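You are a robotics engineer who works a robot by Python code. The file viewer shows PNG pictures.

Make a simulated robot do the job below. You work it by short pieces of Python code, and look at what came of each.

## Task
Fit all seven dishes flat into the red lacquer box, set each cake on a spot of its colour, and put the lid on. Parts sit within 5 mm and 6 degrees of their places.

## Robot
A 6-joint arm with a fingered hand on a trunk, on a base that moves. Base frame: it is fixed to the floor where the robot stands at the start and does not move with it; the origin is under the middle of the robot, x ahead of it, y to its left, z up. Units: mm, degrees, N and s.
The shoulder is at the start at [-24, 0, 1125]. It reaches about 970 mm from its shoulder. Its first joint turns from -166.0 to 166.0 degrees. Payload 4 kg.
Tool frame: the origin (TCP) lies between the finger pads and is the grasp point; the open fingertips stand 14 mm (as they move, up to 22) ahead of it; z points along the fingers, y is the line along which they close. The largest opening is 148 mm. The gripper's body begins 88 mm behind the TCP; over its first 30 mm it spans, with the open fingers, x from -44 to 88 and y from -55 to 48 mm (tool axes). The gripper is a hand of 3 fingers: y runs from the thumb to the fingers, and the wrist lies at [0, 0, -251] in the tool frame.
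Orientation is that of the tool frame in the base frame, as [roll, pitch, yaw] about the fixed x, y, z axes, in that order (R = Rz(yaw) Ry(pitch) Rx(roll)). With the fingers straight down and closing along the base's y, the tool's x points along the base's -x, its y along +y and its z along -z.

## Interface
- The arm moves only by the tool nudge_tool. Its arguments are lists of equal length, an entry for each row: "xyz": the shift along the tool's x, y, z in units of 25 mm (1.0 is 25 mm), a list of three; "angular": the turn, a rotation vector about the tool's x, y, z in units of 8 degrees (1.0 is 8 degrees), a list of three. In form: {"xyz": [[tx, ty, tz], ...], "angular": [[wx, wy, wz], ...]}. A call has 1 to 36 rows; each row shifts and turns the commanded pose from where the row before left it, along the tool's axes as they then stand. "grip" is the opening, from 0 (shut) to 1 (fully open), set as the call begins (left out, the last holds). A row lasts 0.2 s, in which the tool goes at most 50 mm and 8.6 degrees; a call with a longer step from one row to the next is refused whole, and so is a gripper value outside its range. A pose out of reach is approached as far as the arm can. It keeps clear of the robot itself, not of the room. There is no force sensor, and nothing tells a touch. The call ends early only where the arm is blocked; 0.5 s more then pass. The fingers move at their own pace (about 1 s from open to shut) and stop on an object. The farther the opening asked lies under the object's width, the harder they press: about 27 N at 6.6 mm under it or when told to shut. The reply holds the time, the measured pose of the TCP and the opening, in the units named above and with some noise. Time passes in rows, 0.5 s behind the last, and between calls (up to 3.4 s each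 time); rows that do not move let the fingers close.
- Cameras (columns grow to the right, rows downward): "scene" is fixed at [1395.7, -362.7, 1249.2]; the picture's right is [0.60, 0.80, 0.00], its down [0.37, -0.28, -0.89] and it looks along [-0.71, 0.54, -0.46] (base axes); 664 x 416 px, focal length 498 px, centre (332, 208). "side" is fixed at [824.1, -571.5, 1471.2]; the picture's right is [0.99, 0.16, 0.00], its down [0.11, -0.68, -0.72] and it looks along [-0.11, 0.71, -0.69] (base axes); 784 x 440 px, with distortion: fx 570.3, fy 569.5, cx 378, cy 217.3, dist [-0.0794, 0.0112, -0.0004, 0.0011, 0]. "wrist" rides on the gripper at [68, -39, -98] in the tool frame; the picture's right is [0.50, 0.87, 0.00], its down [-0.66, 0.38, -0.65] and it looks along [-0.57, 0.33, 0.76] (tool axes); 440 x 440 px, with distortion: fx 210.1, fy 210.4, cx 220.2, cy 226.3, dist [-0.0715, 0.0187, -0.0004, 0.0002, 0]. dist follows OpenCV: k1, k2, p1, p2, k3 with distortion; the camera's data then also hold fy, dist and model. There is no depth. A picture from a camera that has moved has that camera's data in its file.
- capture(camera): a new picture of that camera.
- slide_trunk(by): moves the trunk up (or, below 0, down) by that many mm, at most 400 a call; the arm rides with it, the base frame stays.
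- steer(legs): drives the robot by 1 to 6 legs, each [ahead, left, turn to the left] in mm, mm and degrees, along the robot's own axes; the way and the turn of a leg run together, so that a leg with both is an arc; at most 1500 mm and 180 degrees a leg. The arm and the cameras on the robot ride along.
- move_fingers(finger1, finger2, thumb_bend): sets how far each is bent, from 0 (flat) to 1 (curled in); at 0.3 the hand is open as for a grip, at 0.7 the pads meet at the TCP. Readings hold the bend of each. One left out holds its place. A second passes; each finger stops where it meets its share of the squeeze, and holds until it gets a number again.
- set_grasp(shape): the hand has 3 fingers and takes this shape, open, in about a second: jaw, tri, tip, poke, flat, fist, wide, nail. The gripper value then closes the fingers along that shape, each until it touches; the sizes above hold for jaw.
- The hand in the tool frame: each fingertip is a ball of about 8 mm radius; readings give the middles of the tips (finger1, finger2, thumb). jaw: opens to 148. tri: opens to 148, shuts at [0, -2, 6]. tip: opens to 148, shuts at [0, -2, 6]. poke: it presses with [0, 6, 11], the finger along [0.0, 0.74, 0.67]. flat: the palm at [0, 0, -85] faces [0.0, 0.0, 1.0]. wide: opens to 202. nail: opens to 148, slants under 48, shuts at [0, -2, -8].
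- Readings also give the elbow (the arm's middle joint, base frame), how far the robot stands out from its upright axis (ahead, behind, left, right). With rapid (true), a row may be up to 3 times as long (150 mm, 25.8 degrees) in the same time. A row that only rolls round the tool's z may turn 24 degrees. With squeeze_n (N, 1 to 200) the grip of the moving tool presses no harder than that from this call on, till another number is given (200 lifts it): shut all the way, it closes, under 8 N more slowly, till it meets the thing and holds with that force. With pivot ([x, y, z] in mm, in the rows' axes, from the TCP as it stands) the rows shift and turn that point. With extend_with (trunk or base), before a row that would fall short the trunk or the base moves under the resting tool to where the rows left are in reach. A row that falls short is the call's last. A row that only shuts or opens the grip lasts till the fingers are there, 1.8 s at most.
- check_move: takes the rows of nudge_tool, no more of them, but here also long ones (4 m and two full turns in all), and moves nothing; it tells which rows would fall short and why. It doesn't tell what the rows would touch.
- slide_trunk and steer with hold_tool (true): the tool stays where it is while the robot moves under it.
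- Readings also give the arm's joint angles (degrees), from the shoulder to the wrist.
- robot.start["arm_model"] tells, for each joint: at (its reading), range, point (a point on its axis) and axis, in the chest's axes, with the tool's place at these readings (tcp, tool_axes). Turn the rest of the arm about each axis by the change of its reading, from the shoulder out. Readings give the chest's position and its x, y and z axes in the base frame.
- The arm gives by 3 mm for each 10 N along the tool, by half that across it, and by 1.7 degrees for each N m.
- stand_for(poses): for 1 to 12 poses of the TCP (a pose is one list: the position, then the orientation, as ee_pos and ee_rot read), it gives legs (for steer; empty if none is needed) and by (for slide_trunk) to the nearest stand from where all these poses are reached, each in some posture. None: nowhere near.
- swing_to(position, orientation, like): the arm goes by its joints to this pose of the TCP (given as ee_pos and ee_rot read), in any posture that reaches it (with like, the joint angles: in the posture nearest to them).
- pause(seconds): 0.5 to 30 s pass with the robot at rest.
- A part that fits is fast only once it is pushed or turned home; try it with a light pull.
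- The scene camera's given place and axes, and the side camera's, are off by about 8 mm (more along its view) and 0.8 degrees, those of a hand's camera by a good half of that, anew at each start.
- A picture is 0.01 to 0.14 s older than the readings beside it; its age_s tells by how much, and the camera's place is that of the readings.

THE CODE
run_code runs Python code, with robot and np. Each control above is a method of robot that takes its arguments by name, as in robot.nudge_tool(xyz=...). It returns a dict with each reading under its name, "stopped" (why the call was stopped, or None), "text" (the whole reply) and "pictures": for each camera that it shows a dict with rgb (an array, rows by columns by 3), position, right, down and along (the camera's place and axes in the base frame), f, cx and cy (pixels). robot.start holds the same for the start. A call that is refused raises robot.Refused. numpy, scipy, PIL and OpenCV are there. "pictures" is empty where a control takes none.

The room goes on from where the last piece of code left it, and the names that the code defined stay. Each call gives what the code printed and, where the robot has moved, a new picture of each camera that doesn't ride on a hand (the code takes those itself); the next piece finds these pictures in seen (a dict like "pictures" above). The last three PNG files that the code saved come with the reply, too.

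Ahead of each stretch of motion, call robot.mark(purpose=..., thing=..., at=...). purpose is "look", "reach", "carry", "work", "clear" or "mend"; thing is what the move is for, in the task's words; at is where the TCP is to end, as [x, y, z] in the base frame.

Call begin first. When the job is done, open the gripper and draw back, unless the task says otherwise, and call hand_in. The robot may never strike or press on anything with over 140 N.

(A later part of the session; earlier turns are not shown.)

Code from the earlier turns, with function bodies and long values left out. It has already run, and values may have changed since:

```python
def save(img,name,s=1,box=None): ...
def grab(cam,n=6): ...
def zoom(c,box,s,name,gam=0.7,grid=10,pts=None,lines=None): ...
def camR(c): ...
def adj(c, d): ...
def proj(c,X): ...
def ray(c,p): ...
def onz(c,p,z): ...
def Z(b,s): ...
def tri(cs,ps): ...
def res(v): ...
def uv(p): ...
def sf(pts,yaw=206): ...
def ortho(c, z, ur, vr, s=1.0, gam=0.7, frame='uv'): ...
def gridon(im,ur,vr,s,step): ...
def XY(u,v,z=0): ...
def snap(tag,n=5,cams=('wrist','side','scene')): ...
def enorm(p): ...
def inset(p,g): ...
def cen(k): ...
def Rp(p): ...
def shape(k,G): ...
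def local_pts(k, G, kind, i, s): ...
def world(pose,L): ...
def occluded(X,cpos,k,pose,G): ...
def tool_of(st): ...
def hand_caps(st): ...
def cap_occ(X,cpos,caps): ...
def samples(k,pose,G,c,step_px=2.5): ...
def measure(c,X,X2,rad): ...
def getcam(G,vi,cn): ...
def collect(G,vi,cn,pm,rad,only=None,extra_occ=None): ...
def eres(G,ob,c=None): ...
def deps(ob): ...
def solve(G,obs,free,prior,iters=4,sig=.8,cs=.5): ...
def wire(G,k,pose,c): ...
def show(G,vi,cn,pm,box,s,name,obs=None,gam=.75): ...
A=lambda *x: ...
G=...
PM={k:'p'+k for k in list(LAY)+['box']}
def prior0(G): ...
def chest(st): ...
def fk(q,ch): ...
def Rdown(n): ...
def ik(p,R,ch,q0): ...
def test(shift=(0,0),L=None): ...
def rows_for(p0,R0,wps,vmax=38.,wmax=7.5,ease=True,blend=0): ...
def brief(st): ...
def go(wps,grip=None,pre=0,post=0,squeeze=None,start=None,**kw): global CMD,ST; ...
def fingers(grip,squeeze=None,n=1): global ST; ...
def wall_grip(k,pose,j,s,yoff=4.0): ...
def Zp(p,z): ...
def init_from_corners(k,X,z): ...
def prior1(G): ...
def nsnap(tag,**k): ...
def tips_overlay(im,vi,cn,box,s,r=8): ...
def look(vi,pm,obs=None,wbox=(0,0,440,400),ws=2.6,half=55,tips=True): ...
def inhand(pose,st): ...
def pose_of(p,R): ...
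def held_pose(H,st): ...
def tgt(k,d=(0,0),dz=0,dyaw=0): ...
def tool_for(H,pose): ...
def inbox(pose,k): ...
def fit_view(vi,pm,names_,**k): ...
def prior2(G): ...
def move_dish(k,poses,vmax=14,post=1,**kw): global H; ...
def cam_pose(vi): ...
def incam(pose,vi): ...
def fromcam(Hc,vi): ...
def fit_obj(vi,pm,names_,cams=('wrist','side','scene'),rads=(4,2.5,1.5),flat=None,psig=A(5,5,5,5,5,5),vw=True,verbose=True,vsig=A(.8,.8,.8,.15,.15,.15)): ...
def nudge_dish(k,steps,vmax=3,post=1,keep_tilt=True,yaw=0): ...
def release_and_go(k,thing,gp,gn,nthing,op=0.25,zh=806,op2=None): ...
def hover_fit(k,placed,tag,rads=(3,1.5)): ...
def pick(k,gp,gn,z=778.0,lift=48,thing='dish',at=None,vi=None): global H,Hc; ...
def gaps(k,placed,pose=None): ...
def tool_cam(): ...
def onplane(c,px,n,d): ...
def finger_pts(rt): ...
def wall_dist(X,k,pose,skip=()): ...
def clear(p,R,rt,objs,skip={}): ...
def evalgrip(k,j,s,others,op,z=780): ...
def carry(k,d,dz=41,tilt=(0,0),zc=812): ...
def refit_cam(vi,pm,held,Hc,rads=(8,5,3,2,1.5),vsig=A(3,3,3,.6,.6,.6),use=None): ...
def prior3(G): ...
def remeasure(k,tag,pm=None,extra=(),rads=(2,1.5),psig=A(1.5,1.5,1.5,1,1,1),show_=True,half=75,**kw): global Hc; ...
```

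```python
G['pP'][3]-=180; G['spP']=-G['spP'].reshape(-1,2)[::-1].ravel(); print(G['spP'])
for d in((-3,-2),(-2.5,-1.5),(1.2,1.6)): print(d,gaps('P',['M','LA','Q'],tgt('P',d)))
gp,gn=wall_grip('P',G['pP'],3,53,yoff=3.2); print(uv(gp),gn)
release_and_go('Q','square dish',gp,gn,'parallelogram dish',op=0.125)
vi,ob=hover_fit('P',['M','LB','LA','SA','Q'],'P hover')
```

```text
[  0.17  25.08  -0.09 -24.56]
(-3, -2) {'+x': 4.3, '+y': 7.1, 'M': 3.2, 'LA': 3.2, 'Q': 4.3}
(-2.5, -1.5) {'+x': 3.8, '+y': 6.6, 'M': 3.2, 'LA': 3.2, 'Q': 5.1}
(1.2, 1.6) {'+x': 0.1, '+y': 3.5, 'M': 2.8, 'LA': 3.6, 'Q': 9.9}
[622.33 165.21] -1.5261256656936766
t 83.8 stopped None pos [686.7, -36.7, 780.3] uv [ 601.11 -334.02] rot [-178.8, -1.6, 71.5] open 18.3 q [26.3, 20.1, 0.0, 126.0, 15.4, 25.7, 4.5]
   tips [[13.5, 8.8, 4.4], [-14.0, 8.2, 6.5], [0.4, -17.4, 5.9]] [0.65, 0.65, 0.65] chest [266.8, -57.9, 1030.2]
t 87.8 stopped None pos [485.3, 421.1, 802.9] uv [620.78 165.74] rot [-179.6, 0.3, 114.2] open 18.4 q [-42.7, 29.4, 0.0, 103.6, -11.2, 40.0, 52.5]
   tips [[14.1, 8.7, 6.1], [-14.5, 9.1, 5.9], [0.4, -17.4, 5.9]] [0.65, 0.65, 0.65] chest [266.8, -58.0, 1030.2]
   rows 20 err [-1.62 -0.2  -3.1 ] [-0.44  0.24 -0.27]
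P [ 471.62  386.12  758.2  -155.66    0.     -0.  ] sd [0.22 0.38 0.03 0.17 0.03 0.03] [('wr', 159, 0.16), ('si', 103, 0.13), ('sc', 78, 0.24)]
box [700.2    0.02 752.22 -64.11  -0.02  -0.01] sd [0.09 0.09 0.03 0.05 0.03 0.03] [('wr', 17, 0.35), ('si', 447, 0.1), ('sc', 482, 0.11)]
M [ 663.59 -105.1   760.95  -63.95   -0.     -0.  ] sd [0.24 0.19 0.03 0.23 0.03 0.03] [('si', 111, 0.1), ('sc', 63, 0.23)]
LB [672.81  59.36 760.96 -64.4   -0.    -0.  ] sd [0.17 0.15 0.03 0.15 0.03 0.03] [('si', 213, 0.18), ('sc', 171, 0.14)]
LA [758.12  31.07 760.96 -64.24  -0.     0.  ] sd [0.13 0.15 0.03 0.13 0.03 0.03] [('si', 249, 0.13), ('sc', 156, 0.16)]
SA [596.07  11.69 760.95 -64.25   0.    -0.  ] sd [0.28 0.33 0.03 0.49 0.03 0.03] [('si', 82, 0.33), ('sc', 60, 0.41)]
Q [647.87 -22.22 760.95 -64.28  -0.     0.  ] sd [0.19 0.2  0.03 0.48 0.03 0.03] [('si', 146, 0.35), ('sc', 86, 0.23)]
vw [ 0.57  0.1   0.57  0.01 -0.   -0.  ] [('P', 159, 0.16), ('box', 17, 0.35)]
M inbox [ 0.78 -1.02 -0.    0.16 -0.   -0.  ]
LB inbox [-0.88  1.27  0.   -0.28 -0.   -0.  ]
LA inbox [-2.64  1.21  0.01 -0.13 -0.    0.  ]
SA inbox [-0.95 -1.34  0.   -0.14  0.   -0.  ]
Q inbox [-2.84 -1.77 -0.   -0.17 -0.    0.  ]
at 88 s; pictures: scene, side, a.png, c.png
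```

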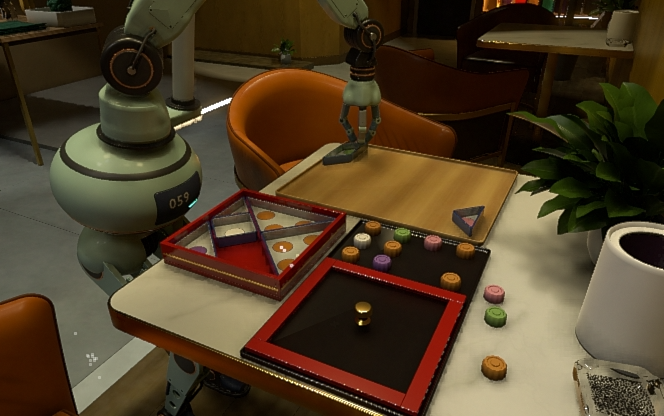

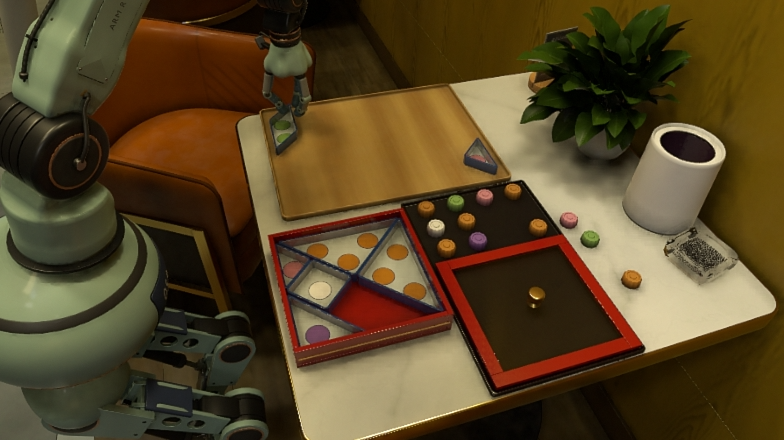

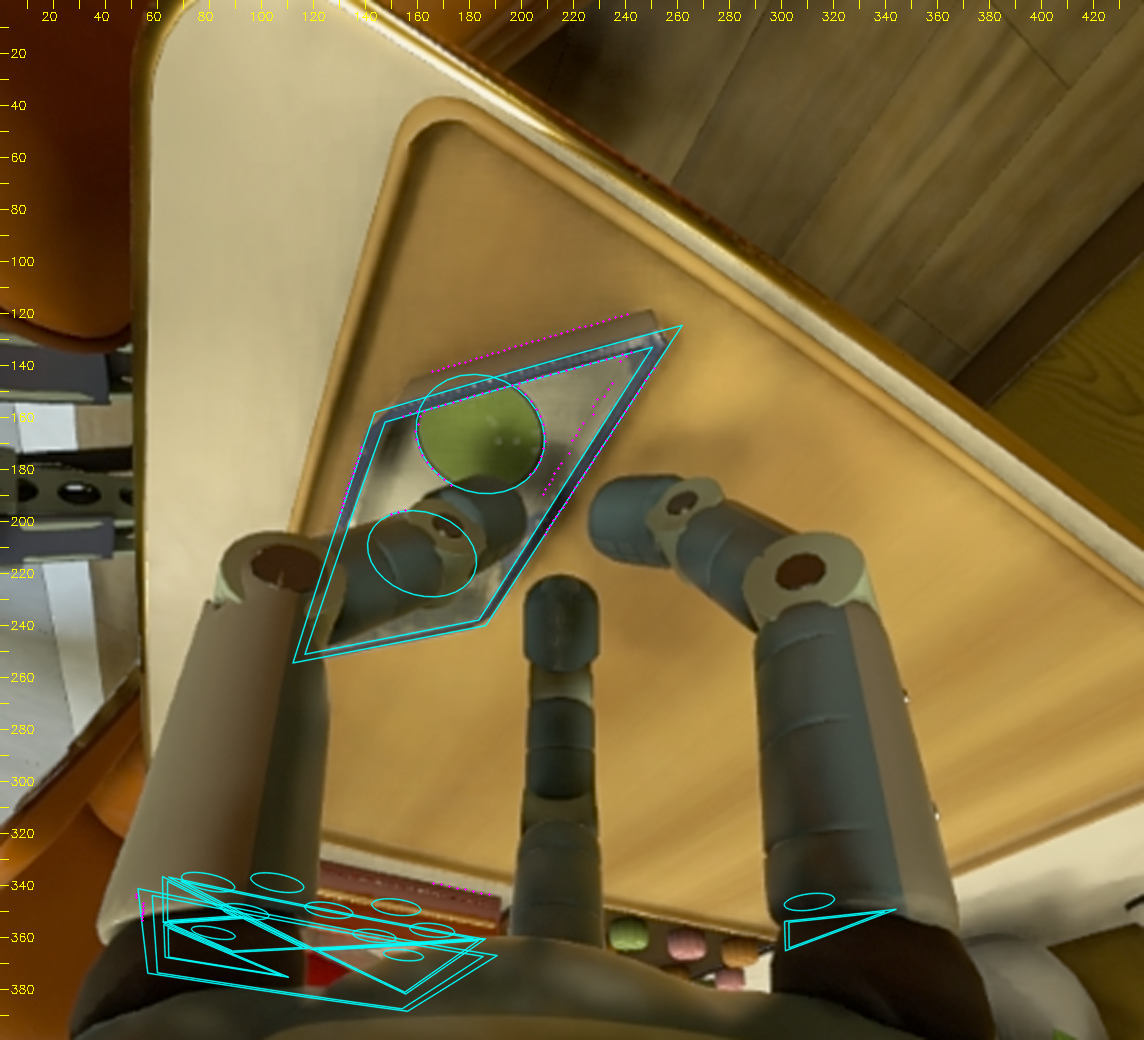

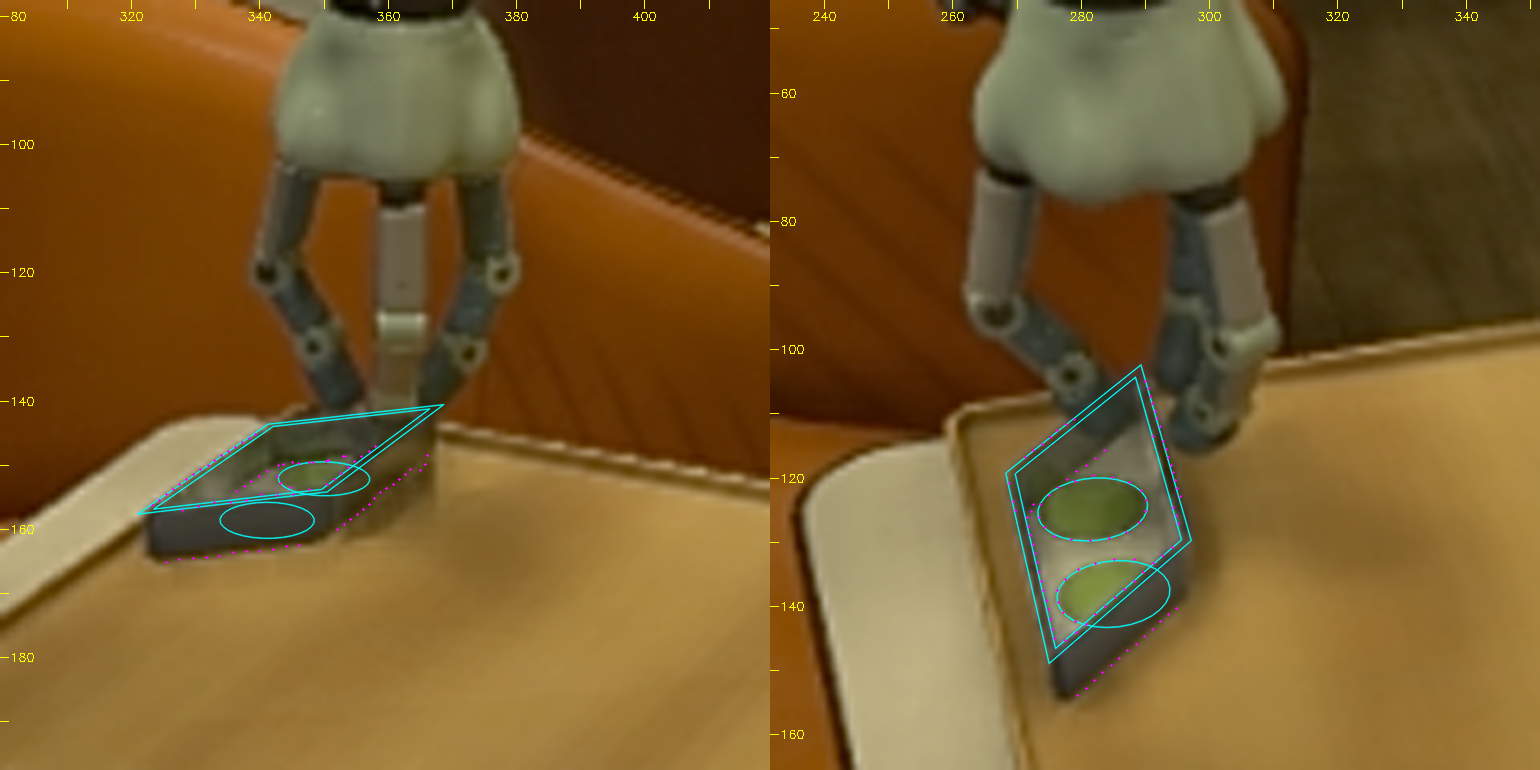

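```python
G['pQ']=tgt('Q',(-2.3,-1.5),dyaw=-.1); G['pSA']=tgt('SA',(-1.7,-1.2),dyaw=-.1); G['pLB']=tgt('LB',(-1.0,1.5),dyaw=-.15)
gp,gn=wall_grip('P',G['pP'],3,52,yoff=3.2)
pick('P',gp,gn,z=778.0,thing='parallelogram dish',at=XY(632,-362,780).tolist())
vi,ob=remeasure('P','P lifted',rads=(4,2.5,1.5),psig=A(3,3,3,3,3,3),half=55)
```

```text
t 88.9 stopped None pos [489.1, 419.8, 779.5] uv [623.63 162.91] rot [-180.0, -0.1, 114.7] open 18.4 q [-42.0, 31.8, 0.0, 104.0, -12.0, 36.7, 52.3]
   tips [[14.1, 8.7, 6.1], [-14.5, 9.1, 5.9], [0.4, -17.4, 5.9]] [0.65, 0.65, 0.65] chest [266.8, -57.9, 1030.2]
   rows 4 err [ 1.73 -0.65  1.5 ] [0.09 0.04 0.36]
t 90.3 stopped None pos [489.0, 419.9, 779.5] uv [623.58 163.04] rot [-180.0, -0.1, 114.7] open 0.9 q [-42.0, 31.8, 0.0, 104.1, -12.0, 36.6, 52.4]
   tips [[4.3, 4.0, 5.0], [-4.9, 3.6, 4.8], [-0.1, -8.9, 6.8]] [0.71, 0.71, 0.69] chest [266.8, -57.9, 1030.2]
P [ 471.92  386.45  757.6  -156.14    1.05   -1.43] sd [0.33 0.48 0.32 0.19 0.36 0.41] [('wr', 122, 0.28), ('si', 87, 0.23), ('sc', 65, 0.15)]
vw [-0.21  0.21 -0.2  -0.04 -0.11  0.01] [('P', 122, 0.28), ('box', 16, 0.11)]
t 91.5 stopped None pos [487.5, 420.1, 827.4] uv [622.32 163.88] rot [179.9, -0.2, 114.7] open 1.0 q [-42.7, 26.8, 0.0, 103.3, -10.8, 42.2, 51.4]
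   tips [[4.3, 4.0, 5.0], [-4.9, 3.6, 4.8], [-0.1, -8.9, 6.8]] [0.71, 0.71, 0.69] chest [266.8, -57.9, 1030.2]
   rows 5 err [-1.5  0.2 -0.1] [ 0.13 -0.05 -0.  ]
vw [ 0.34  0.16  0.25  0.03  0.09 -0.04] [('LA', 20, 0.09), ('box', 22, 0.28)]
P [ 472.46  387.95  804.5  -155.37    3.2    -1.83] sd [0.37 0.55 0.34 0.19 0.34 0.4 ] [('wr', 140, 0.29), ('si', 86, 0.35), ('sc', 58, 0.26)]
vw [ 0.39  0.4   2.45 -0.07  0.06 -0.02] [('LA', 33, 0.13), ('P', 140, 0.29), ('box', 25, 0.27)]
slip [ 0.4  -0.24 -0.06] [0.88 1.84 0.68] inbox [-530.96  -63.01   43.55  -91.26    3.2    -1.83]
at 92 s; pictures: scene, side, a.png, c.png
```

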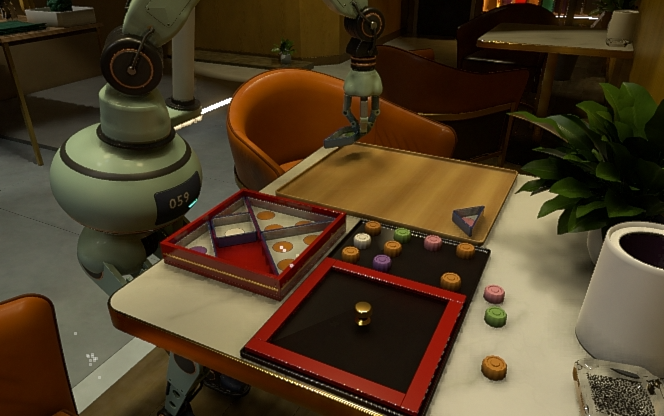

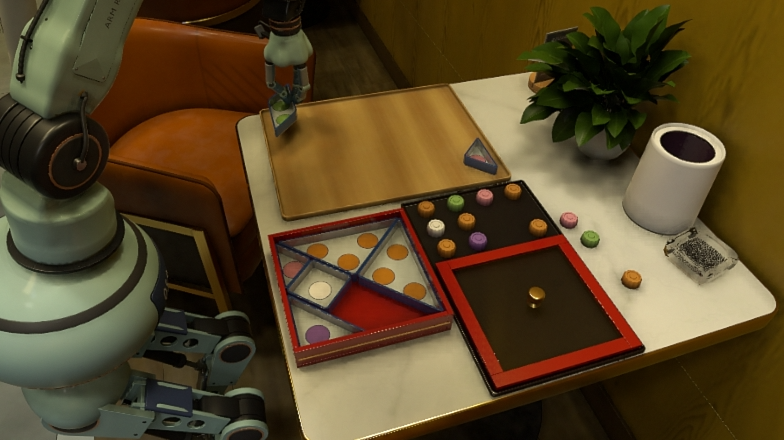

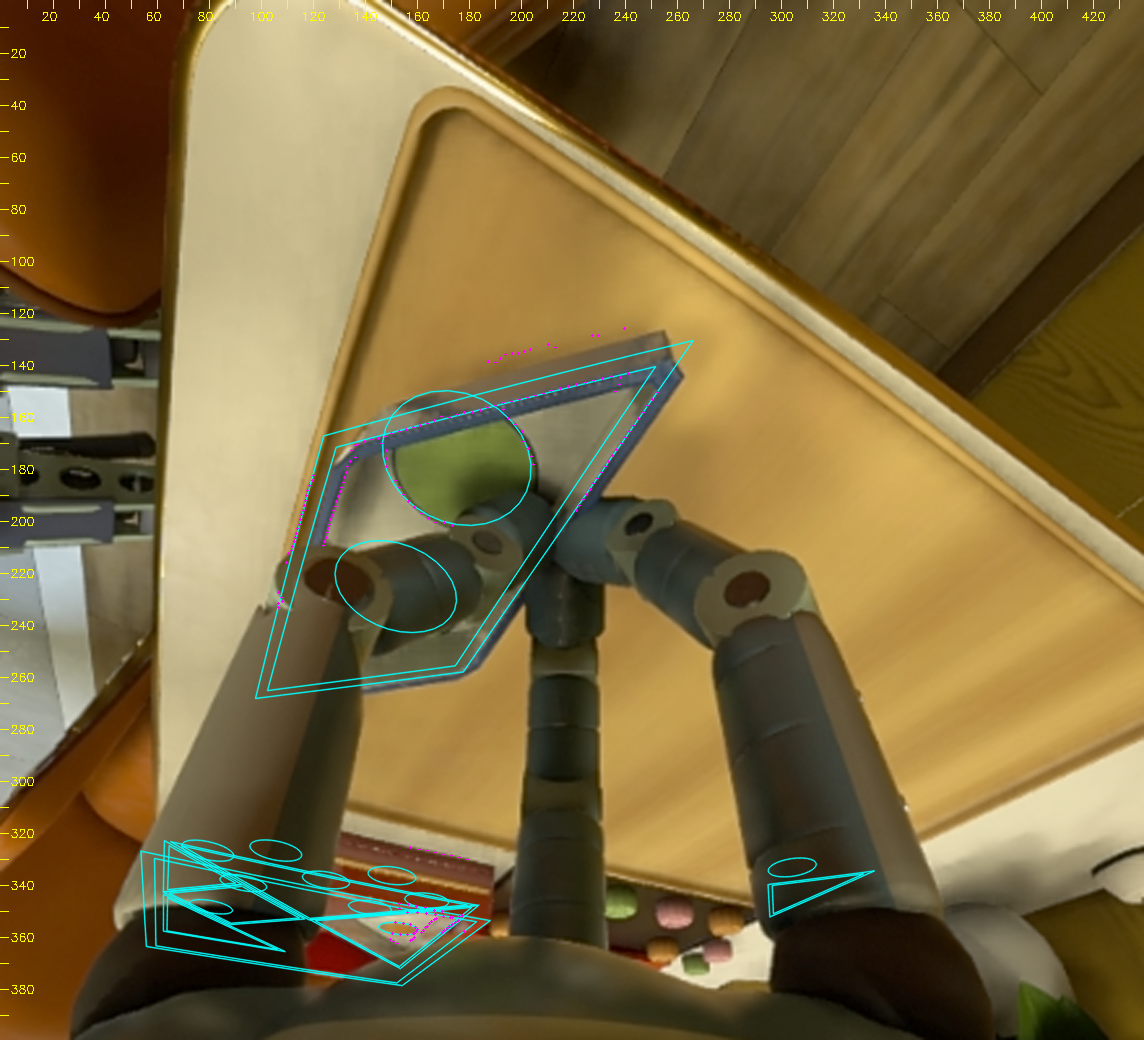

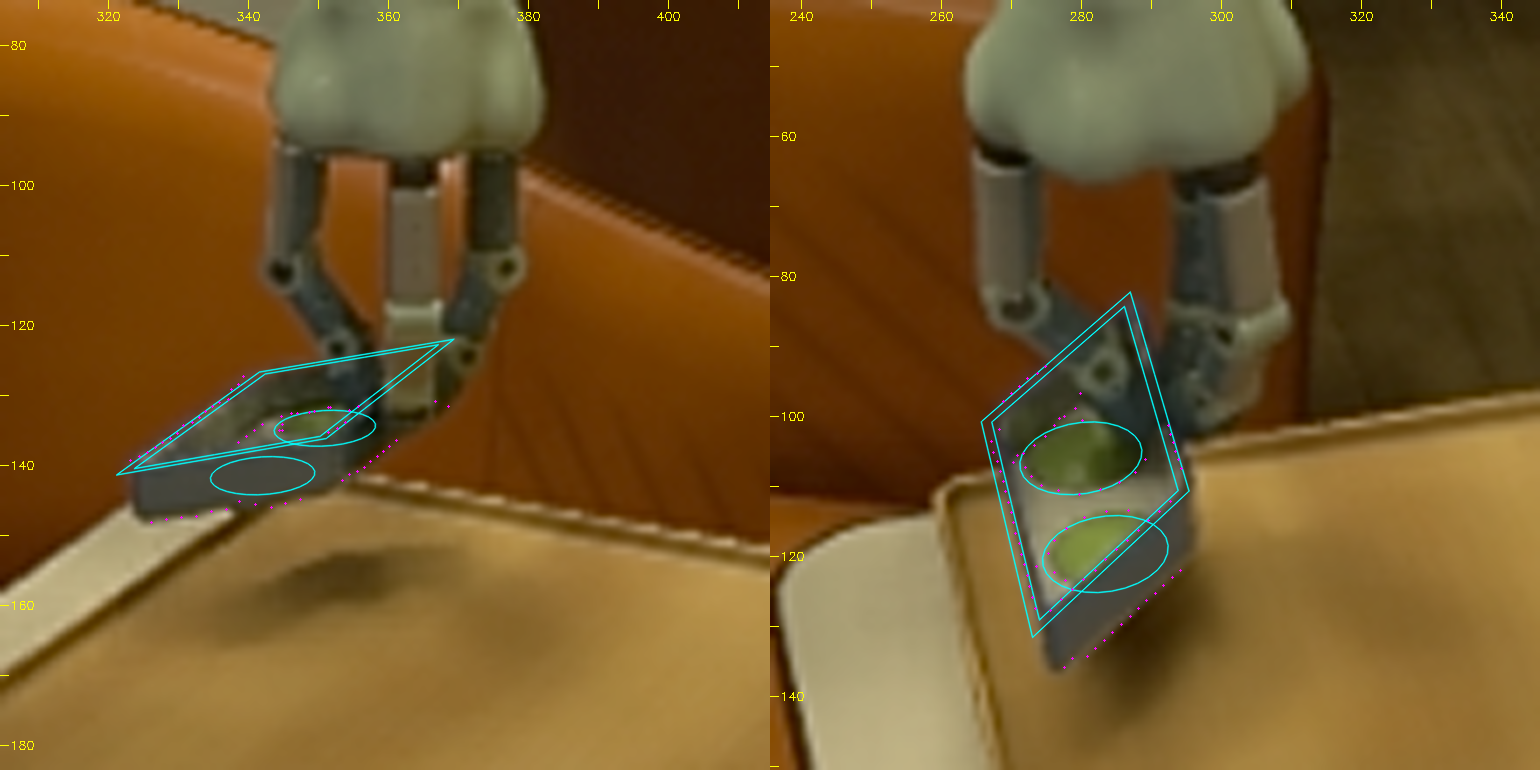

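```python
def score(vi,pm,k,cams=('wrist','side','scene')):
    s=0
    for cn in cams:
        c=getcam(G,vi,cn)
        for o in collect(G,vi,cn,pm,1.0,only=[k]):
            r=eres(G,o); s+=(o['w']*np.exp(-.5*(r/.4)**2)).sum()
    return s
def multifit(vi,pm,k,base,shifts,vw0=None,psig=A(2,2,2,2,2,2),flat=None):
    best=None
    for d in shifts:
        if vw0 is not None: G['vw%d'%vi]=vw0.copy()
        G[pm[k]]=base+np.r_[d,0,0,0]
        fit_obj(vi,pm,[k],rads=(2.5,1.5),psig=psig,verbose=False,flat=flat); s=score(vi,pm,k)
        if best is None or s>best[0]: best=(s,G[pm[k]].copy(),G['vw%d'%vi].copy())
        print(d,round(s),G[pm[k]])
    G[pm[k]],G['vw%d'%vi]=best[1],best[2]
base=A(471.6-1.5,386.1+.2,806,-155.6,0,0)
multifit(vi,PM,'P',base,[(0,0,0),(2,0,0),(2,2,0),(0,2,0),(2,-2,0),(3.5,0,0),(3,2,-1.5)],vw0=np.zeros(6))
ob=fit_obj(vi,PM,['P'],rads=(1.5,),psig=A(2,2,2,2,2,2)); Hc=incam(G['pP'],vi)
look(vi,PM,ob,wbox=(60,80,320,320),ws=4,half=45,tips=False)
```

```text
(0, 0, 0) 152 [ 471.35  387.33  805.18 -156.04    0.14   -0.21]
(2, 0, 0) 170 [ 472.06  385.25  804.41 -155.52    1.41    0.88]
(2, 2, 0) 122 [ 473.29  388.63  805.54 -155.5    -0.54    0.53]
(0, 2, 0) 153 [ 471.62  388.38  804.99 -155.59    1.94   -1.78]
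(2, -2, 0) 184 [ 473.2   384.55  805.7  -155.06    2.53   -1.8 ]
(3.5, 0, 0) 216 [ 474.58  387.99  805.67 -155.18    2.06   -1.19]
(3, 2, -1.5) 201 [ 474.06  388.56  805.34 -155.04    2.09   -0.15]
P [ 474.52  388.25  805.54 -155.19    2.3    -1.2 ] sd [0.3  0.45 0.3  0.17 0.32 0.33] [('wr', 169, 0.23), ('si', 84, 0.16), ('sc', 58, 0.24)]
vw [ 0.19  0.17  0.28  0.02  0.09 -0.04] [('LA', 15, 0.09), ('P', 169, 0.23), ('box', 25, 0.25)]
at 92 s; pictures: a.png, c.png
```

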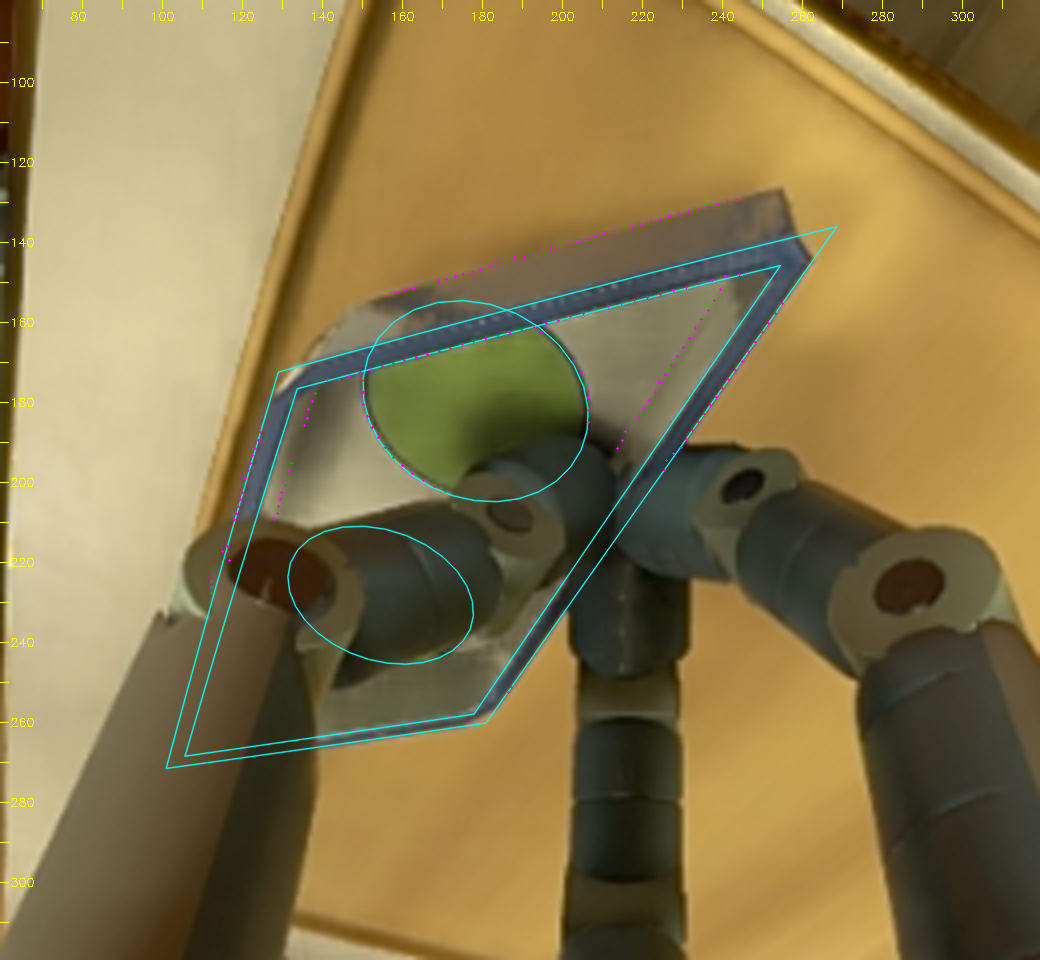

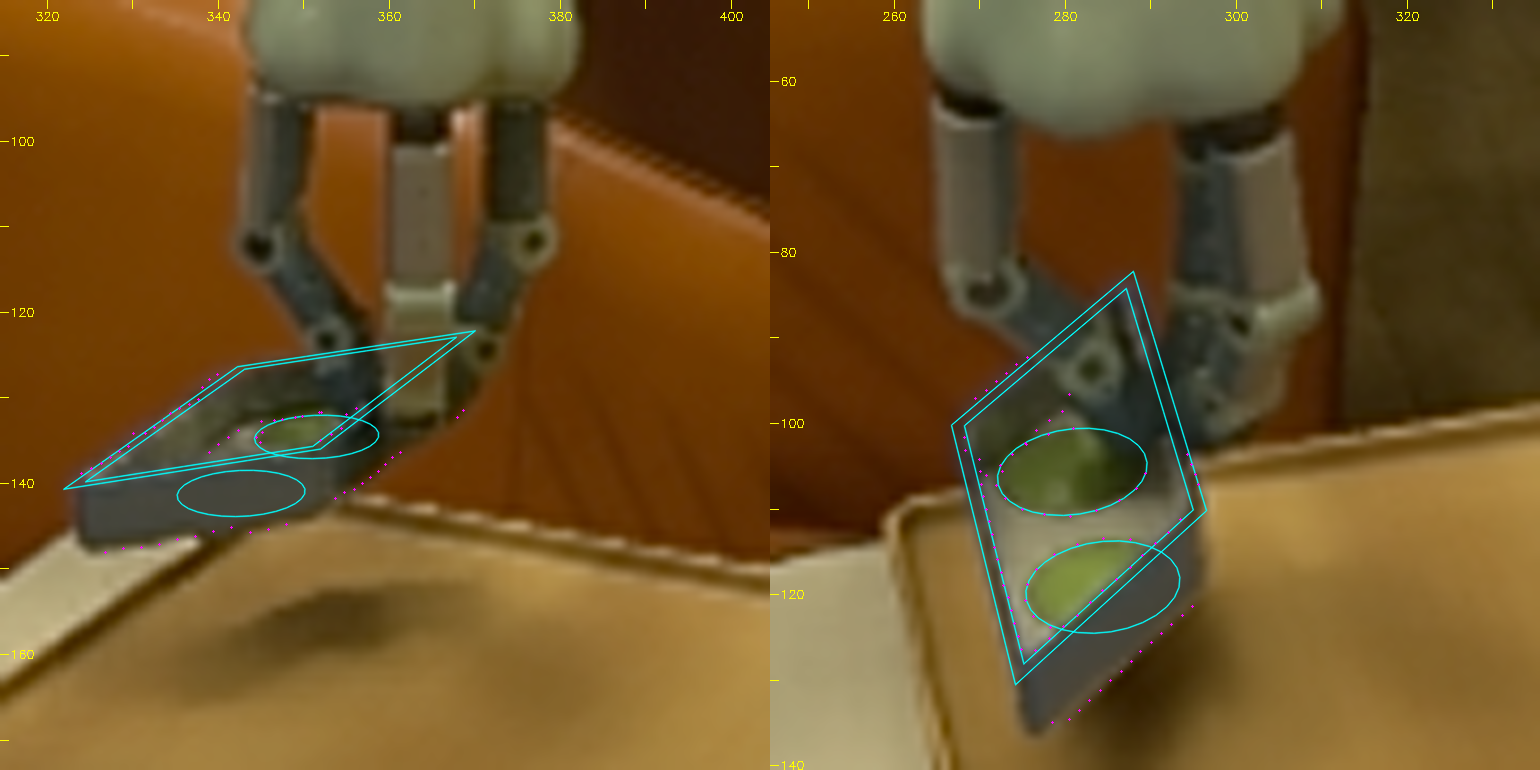

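```python
carry('P',(-3,-2),dz=41)
vi,ob=remeasure('P','P over box',half=65,rads=(3,2,1.5)); print(gaps('P',['M','LA','Q']))
```

```text
t 95.4 stopped None pos [724.2, -48.6, 822.6] uv [ 629.6  -361.15] rot [-178.3, 1.4, -154.3] open 1.0 q [26.8, 16.8, 0.0, 120.5, 7.7, 31.1, -122.7]
   tips [[4.3, 4.0, 5.0], [-4.3, 4.0, 4.7], [-0.1, -8.9, 6.8]] [0.71, 0.71, 0.69] chest [266.9, -57.8, 1030.2]
   rows 19 err [-0.73 -1.02  0.36] [ 0.23  0.1  -0.09]
vw [ 0.69  0.3   1.02 -0.08 -0.11 -0.07] [('LB', 146, 0.17), ('LA', 26, 0.64), ('M', 296, 0.5), ('SA', 114, 0.21), ('SB', 3, 0.23), ('Q', 227, 0.35), ('box', 278, 0.27)]
P [758.05 -62.11 801.21 -63.46   0.08   0.89] sd [0.13 0.11 0.15 0.15 0.24 0.28] [('wr', 163, 0.24), ('si', 181, 0.23), ('sc', 127, 0.32)]
vw [ 0.49  0.24  1.13 -0.07 -0.05 -0.03] [('LB', 149, 0.17), ('LA', 28, 0.72), ('M', 293, 0.49), ('SA', 115, 0.21), ('SB', 3, 0.26), ('Q', 230, 0.33), ('P', 163, 0.24), ('box', 276, 0.24)]
slip [ 0.61 -0.38  0.77] [ 0.69  1.14 -0.21] inbox [-1.37 -2.59 40.26  0.65  0.08  0.89]
{'+x': 2.3, '+y': 7.4, 'M': 1.0, 'LA': 3.9, 'Q': 5.5}
at 95 s; pictures: scene, side, a.png, c.png
```

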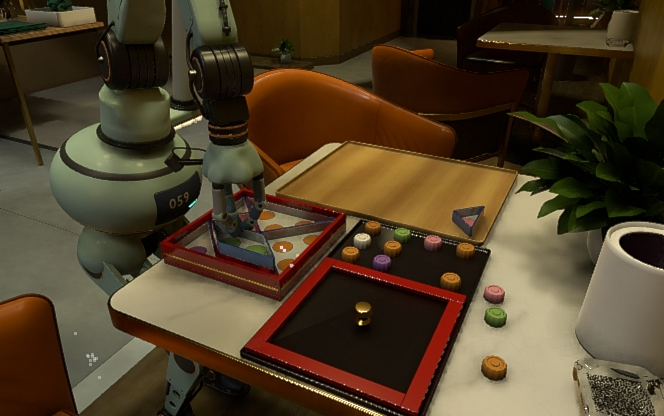

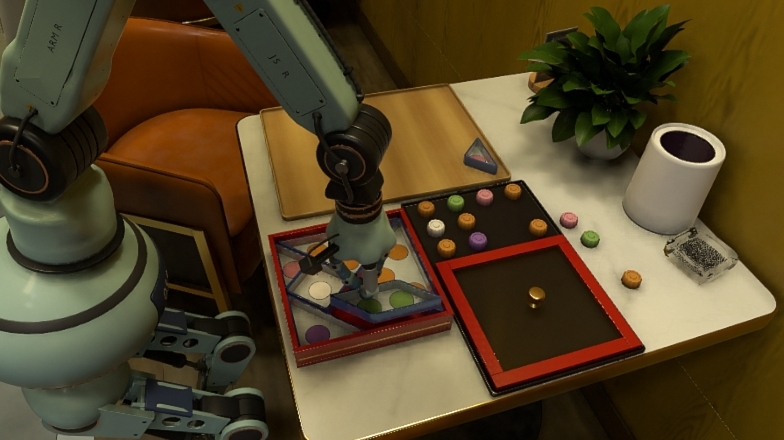

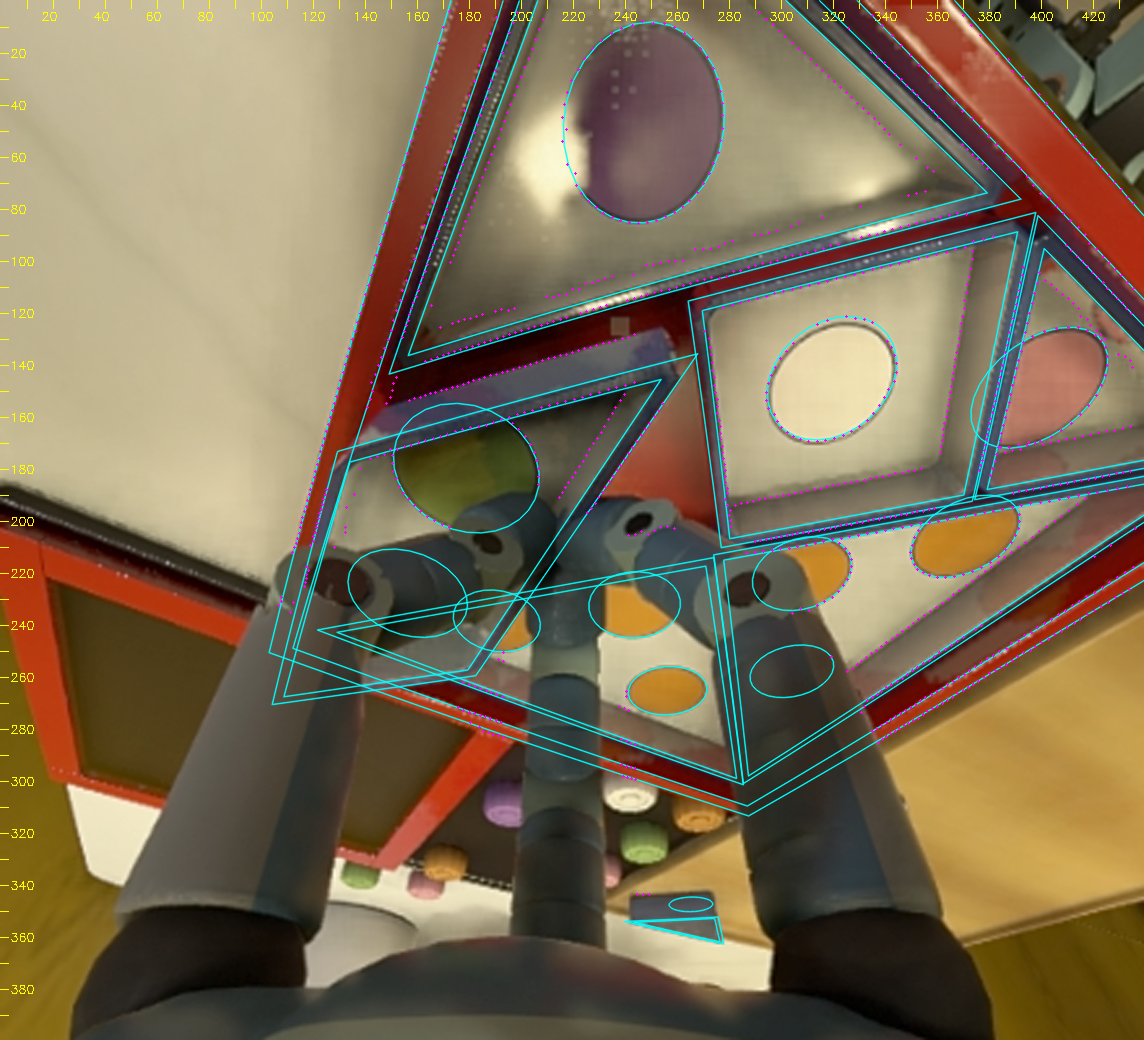

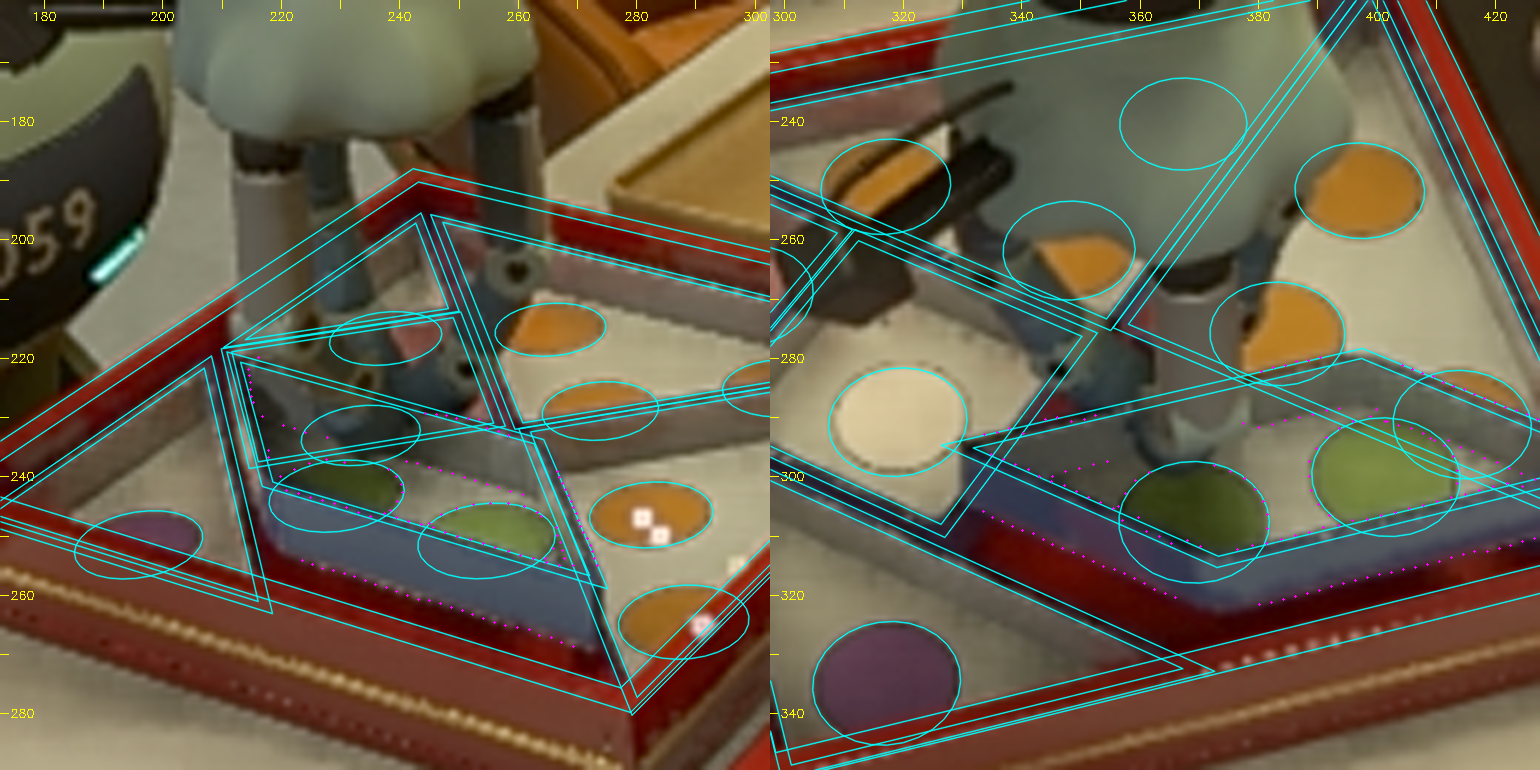

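```python
G['spQ']=A(0,0); G['dgQ'][0]=0; G['spP']=A(0,24.8,0,-24.8)
zb=G['zb'][0]
G['pM']=tgt('M',(0.3,-1.0))
ob=fit_obj(vi,PM,['P','M','Q','SA'],rads=(3,2,1.5),psig=A(1,1,1,.7,.7,.7),flat=dict(M=zb,Q=zb,SA=zb),vsig=A(1.2,1.2,1.2,.15,.15,.15))
for k in('P','M','Q','SA'): print(k,inbox(G['p'+k],k))
Hc=incam(G['pP'],vi); print(gaps('P',['M','LA','Q']))
move_dish('P',[tgt('P',(-3,-2),dz=36),tgt('P',(-3,-2),dz=24.5)],vmax=6)
vi,ob=remeasure('P','P mid',half=65); print(gaps('P',['M','LA','Q']))
```

```text
P [758.29 -62.   801.29 -63.61  -0.2    0.95] sd [0.13 0.12 0.15 0.15 0.23 0.26] [('wr', 164, 0.25), ('si', 180, 0.19), ('sc', 134, 0.27)]
M [ 663.67 -105.33  760.94  -64.03   -0.     -0.  ] sd [0.1  0.06 0.03 0.08 0.03 0.03] [('wr', 297, 0.37), ('si', 96, 0.13), ('sc', 55, 0.31)]
Q [647.88 -21.77 760.95 -64.39  -0.     0.  ] sd [0.07 0.09 0.03 0.16 0.03 0.03] [('wr', 235, 0.17), ('si', 62, 0.18), ('sc', 11, 0.55)]
SA [595.51  12.96 760.96 -64.25  -0.    -0.  ] sd [0.11 0.14 0.03 0.21 0.03 0.03] [('wr', 112, 0.14), ('si', 62, 0.19), ('sc', 8, 0.32)]
vw [ 0.57  1.3   1.    0.18 -0.07 -0.06] [('LB', 156, 0.14), ('LA', 29, 0.66), ('M', 297, 0.37), ('SA', 112, 0.14), ('SB', 3, 0.95), ('Q', 235, 0.17), ('P', 164, 0.25), ('box', 279, 0.25)]
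P [-1.37 -2.33 40.34  0.5  -0.2   0.95]
M [ 1.02 -1.05 -0.01  0.08 -0.   -0.  ]
Q [-3.24 -1.57  0.   -0.28 -0.    0.  ]
SA [-2.33 -1.28  0.   -0.14 -0.   -0.  ]
{'+x': 2.4, '+y': 7.2, 'M': 1.6, 'LA': 3.9, 'Q': 6.5}
t 96.6 stopped None pos [724.4, -46.5, 806.3] uv [ 630.7  -359.35] rot [-177.8, 2.2, -154.9] open 1.0 q [26.2, 18.5, 0.0, 121.6, 8.1, 27.4, -122.0]
   tips [[4.3, 4.0, 5.0], [-4.3, 4.0, 4.7], [-0.1, -8.9, 6.8]] [0.71, 0.71, 0.69] chest [266.9, -57.9, 1030.2]
   rows 5 err [0.84 0.26 0.06] [-0.31  0.01 -0.12]
vw [ 0.66  1.4   0.03  0.14 -0.13 -0.15] [('LB', 145, 0.13), ('LA', 23, 0.51), ('M', 303, 0.43), ('SA', 69, 0.17), ('Q', 252, 0.17), ('box', 278, 0.24)]
P [758.47 -59.86 785.11 -64.21  -0.52  -0.09] sd [0.13 0.11 0.16 0.16 0.24 0.29] [('wr', 160, 0.21), ('si', 148, 0.2), ('sc', 104, 0.13)]
vw [ 0.59  1.31  0.08  0.13 -0.12 -0.11] [('LB', 146, 0.14), ('LA', 26, 0.56), ('M', 303, 0.42), ('SA', 69, 0.18), ('Q', 252, 0.18), ('P', 160, 0.21), ('box', 279, 0.23)]
slip [-0.08  0.09 -0.3 ] [ 0.06 -0.28 -0.09] inbox [-3.21 -1.23 24.16 -0.1  -0.52 -0.09]
{'+x': 4.3, '+y': 6.4, 'M': 4.2, 'LA': 2.6, 'Q': 5.6}
at 97 s; pictures: scene, side, a.png, c.png
```

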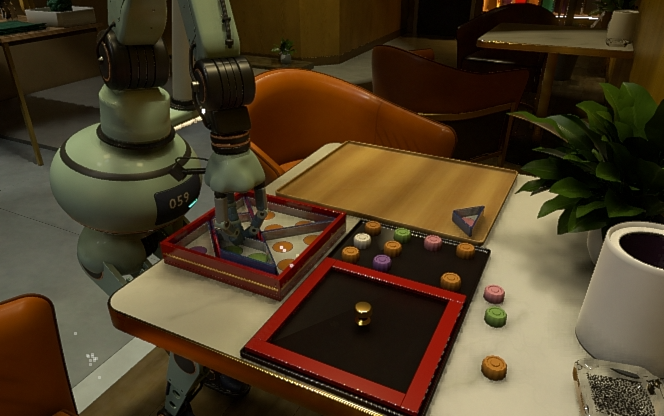

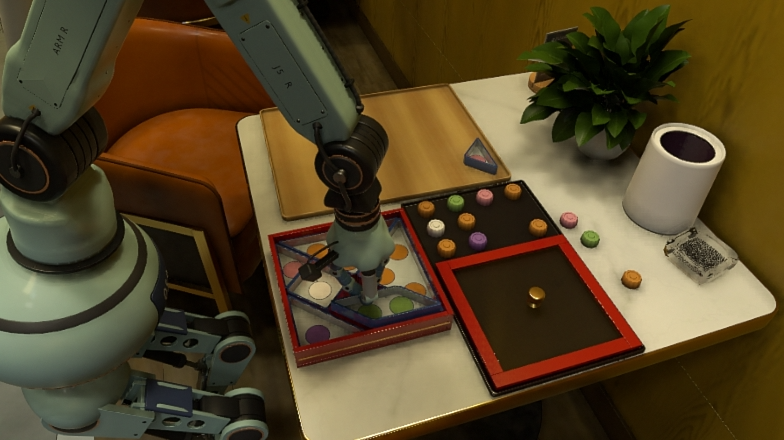

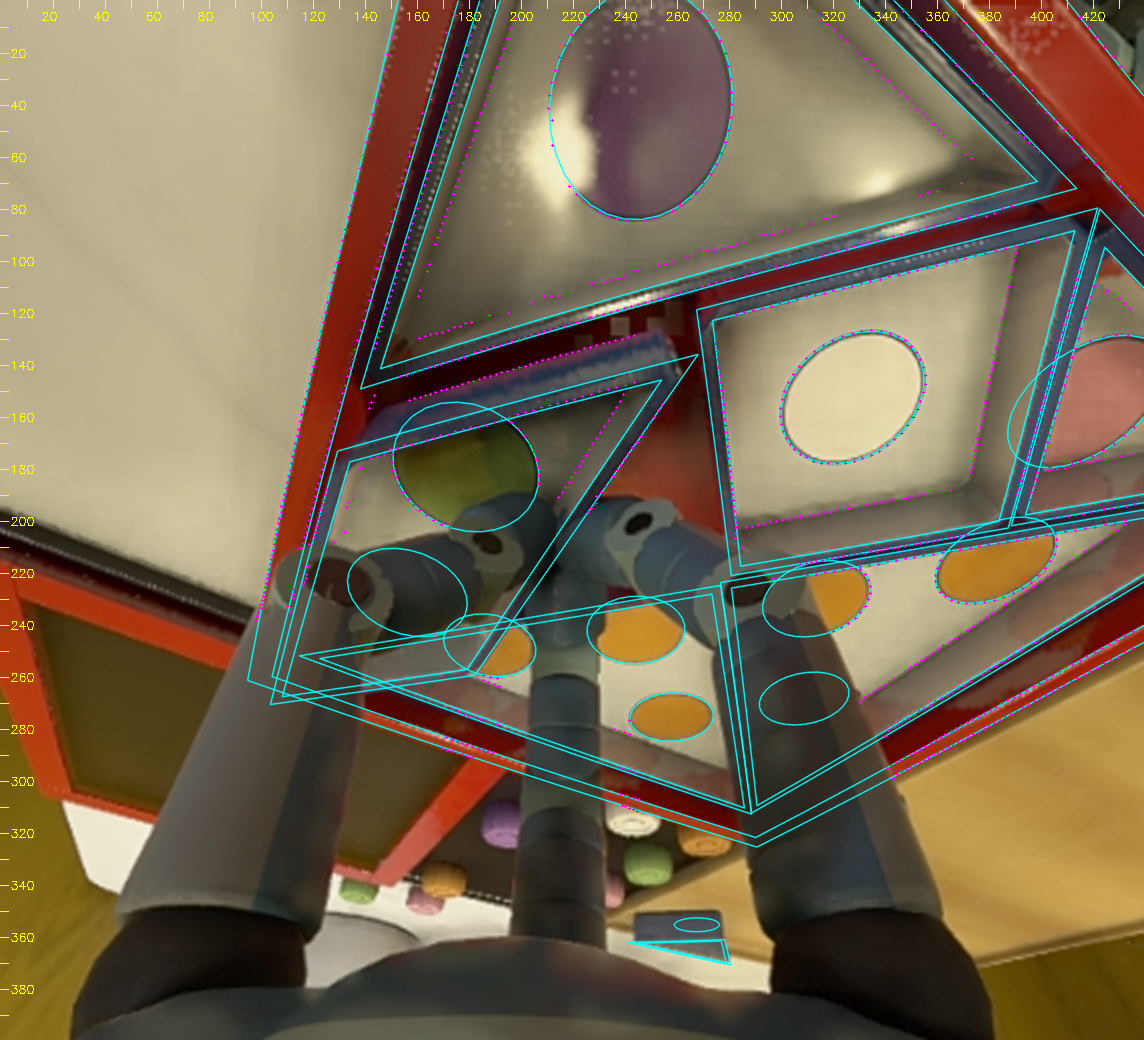

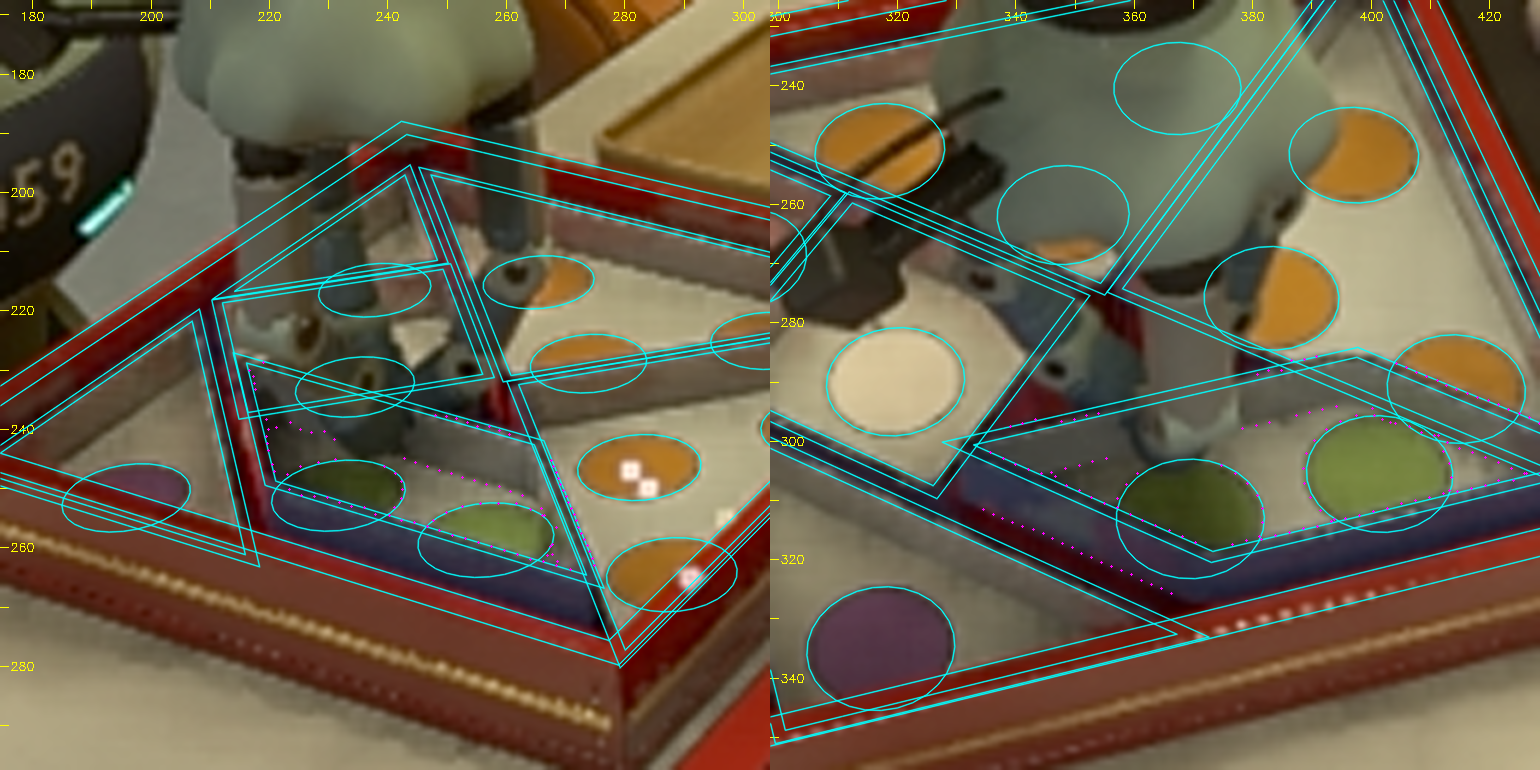

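```python
nudge_dish('P',[(-3,-1.7,15),(-0.8,0.2,3)],vmax=5)
vi,ob=remeasure('P','P low',half=65,show_=False); print(gaps('P',['M','LA','Q']))
```

```text
t 98.2 stopped None pos [726.1, -48.7, 785.0] uv [ 631.27 -362.07] rot [-177.8, 2.2, -154.9] open 1.0 q [26.2, 21.6, 0.0, 121.3, 8.9, 24.7, -122.9]
   tips [[4.3, 4.0, 5.0], [-4.3, 4.0, 4.7], [-0.1, -8.9, 6.8]] [0.71, 0.71, 0.69] chest [266.9, -57.9, 1030.2]
   rows 7 err [-0.62 -0.6  -0.14] [ 0.  -0.  -0.1]
vw [ 0.11  0.36  0.1   0.05 -0.15 -0.11] [('LB', 146, 0.13), ('LA', 47, 0.36), ('M', 341, 0.5), ('SA', 22, 0.11), ('Q', 271, 0.15), ('box', 245, 0.15)]
P [760.67 -61.75 764.21 -63.47  -0.7    0.45] sd [0.18 0.14 0.22 0.18 0.35 0.38] [('wr', 126, 0.26), ('si', 99, 0.29), ('sc', 71, 0.18)]
vw [ 0.06  0.34  0.13  0.05 -0.14 -0.08] [('LB', 148, 0.14), ('LA', 47, 0.28), ('M', 341, 0.5), ('SA', 22, 0.13), ('Q', 270, 0.16), ('P', 126, 0.26), ('box', 244, 0.15)]
slip [ 0.38 -0.19 -0.39] [ 0.45  0.69 -0.31] inbox [-0.55 -0.07  3.26  0.64 -0.7   0.45]
{'+x': 1.5, '+y': 4.9, 'M': 2.5, 'LA': 2.7, 'Q': 8.8}
at 98 s; pictures: scene, side
```

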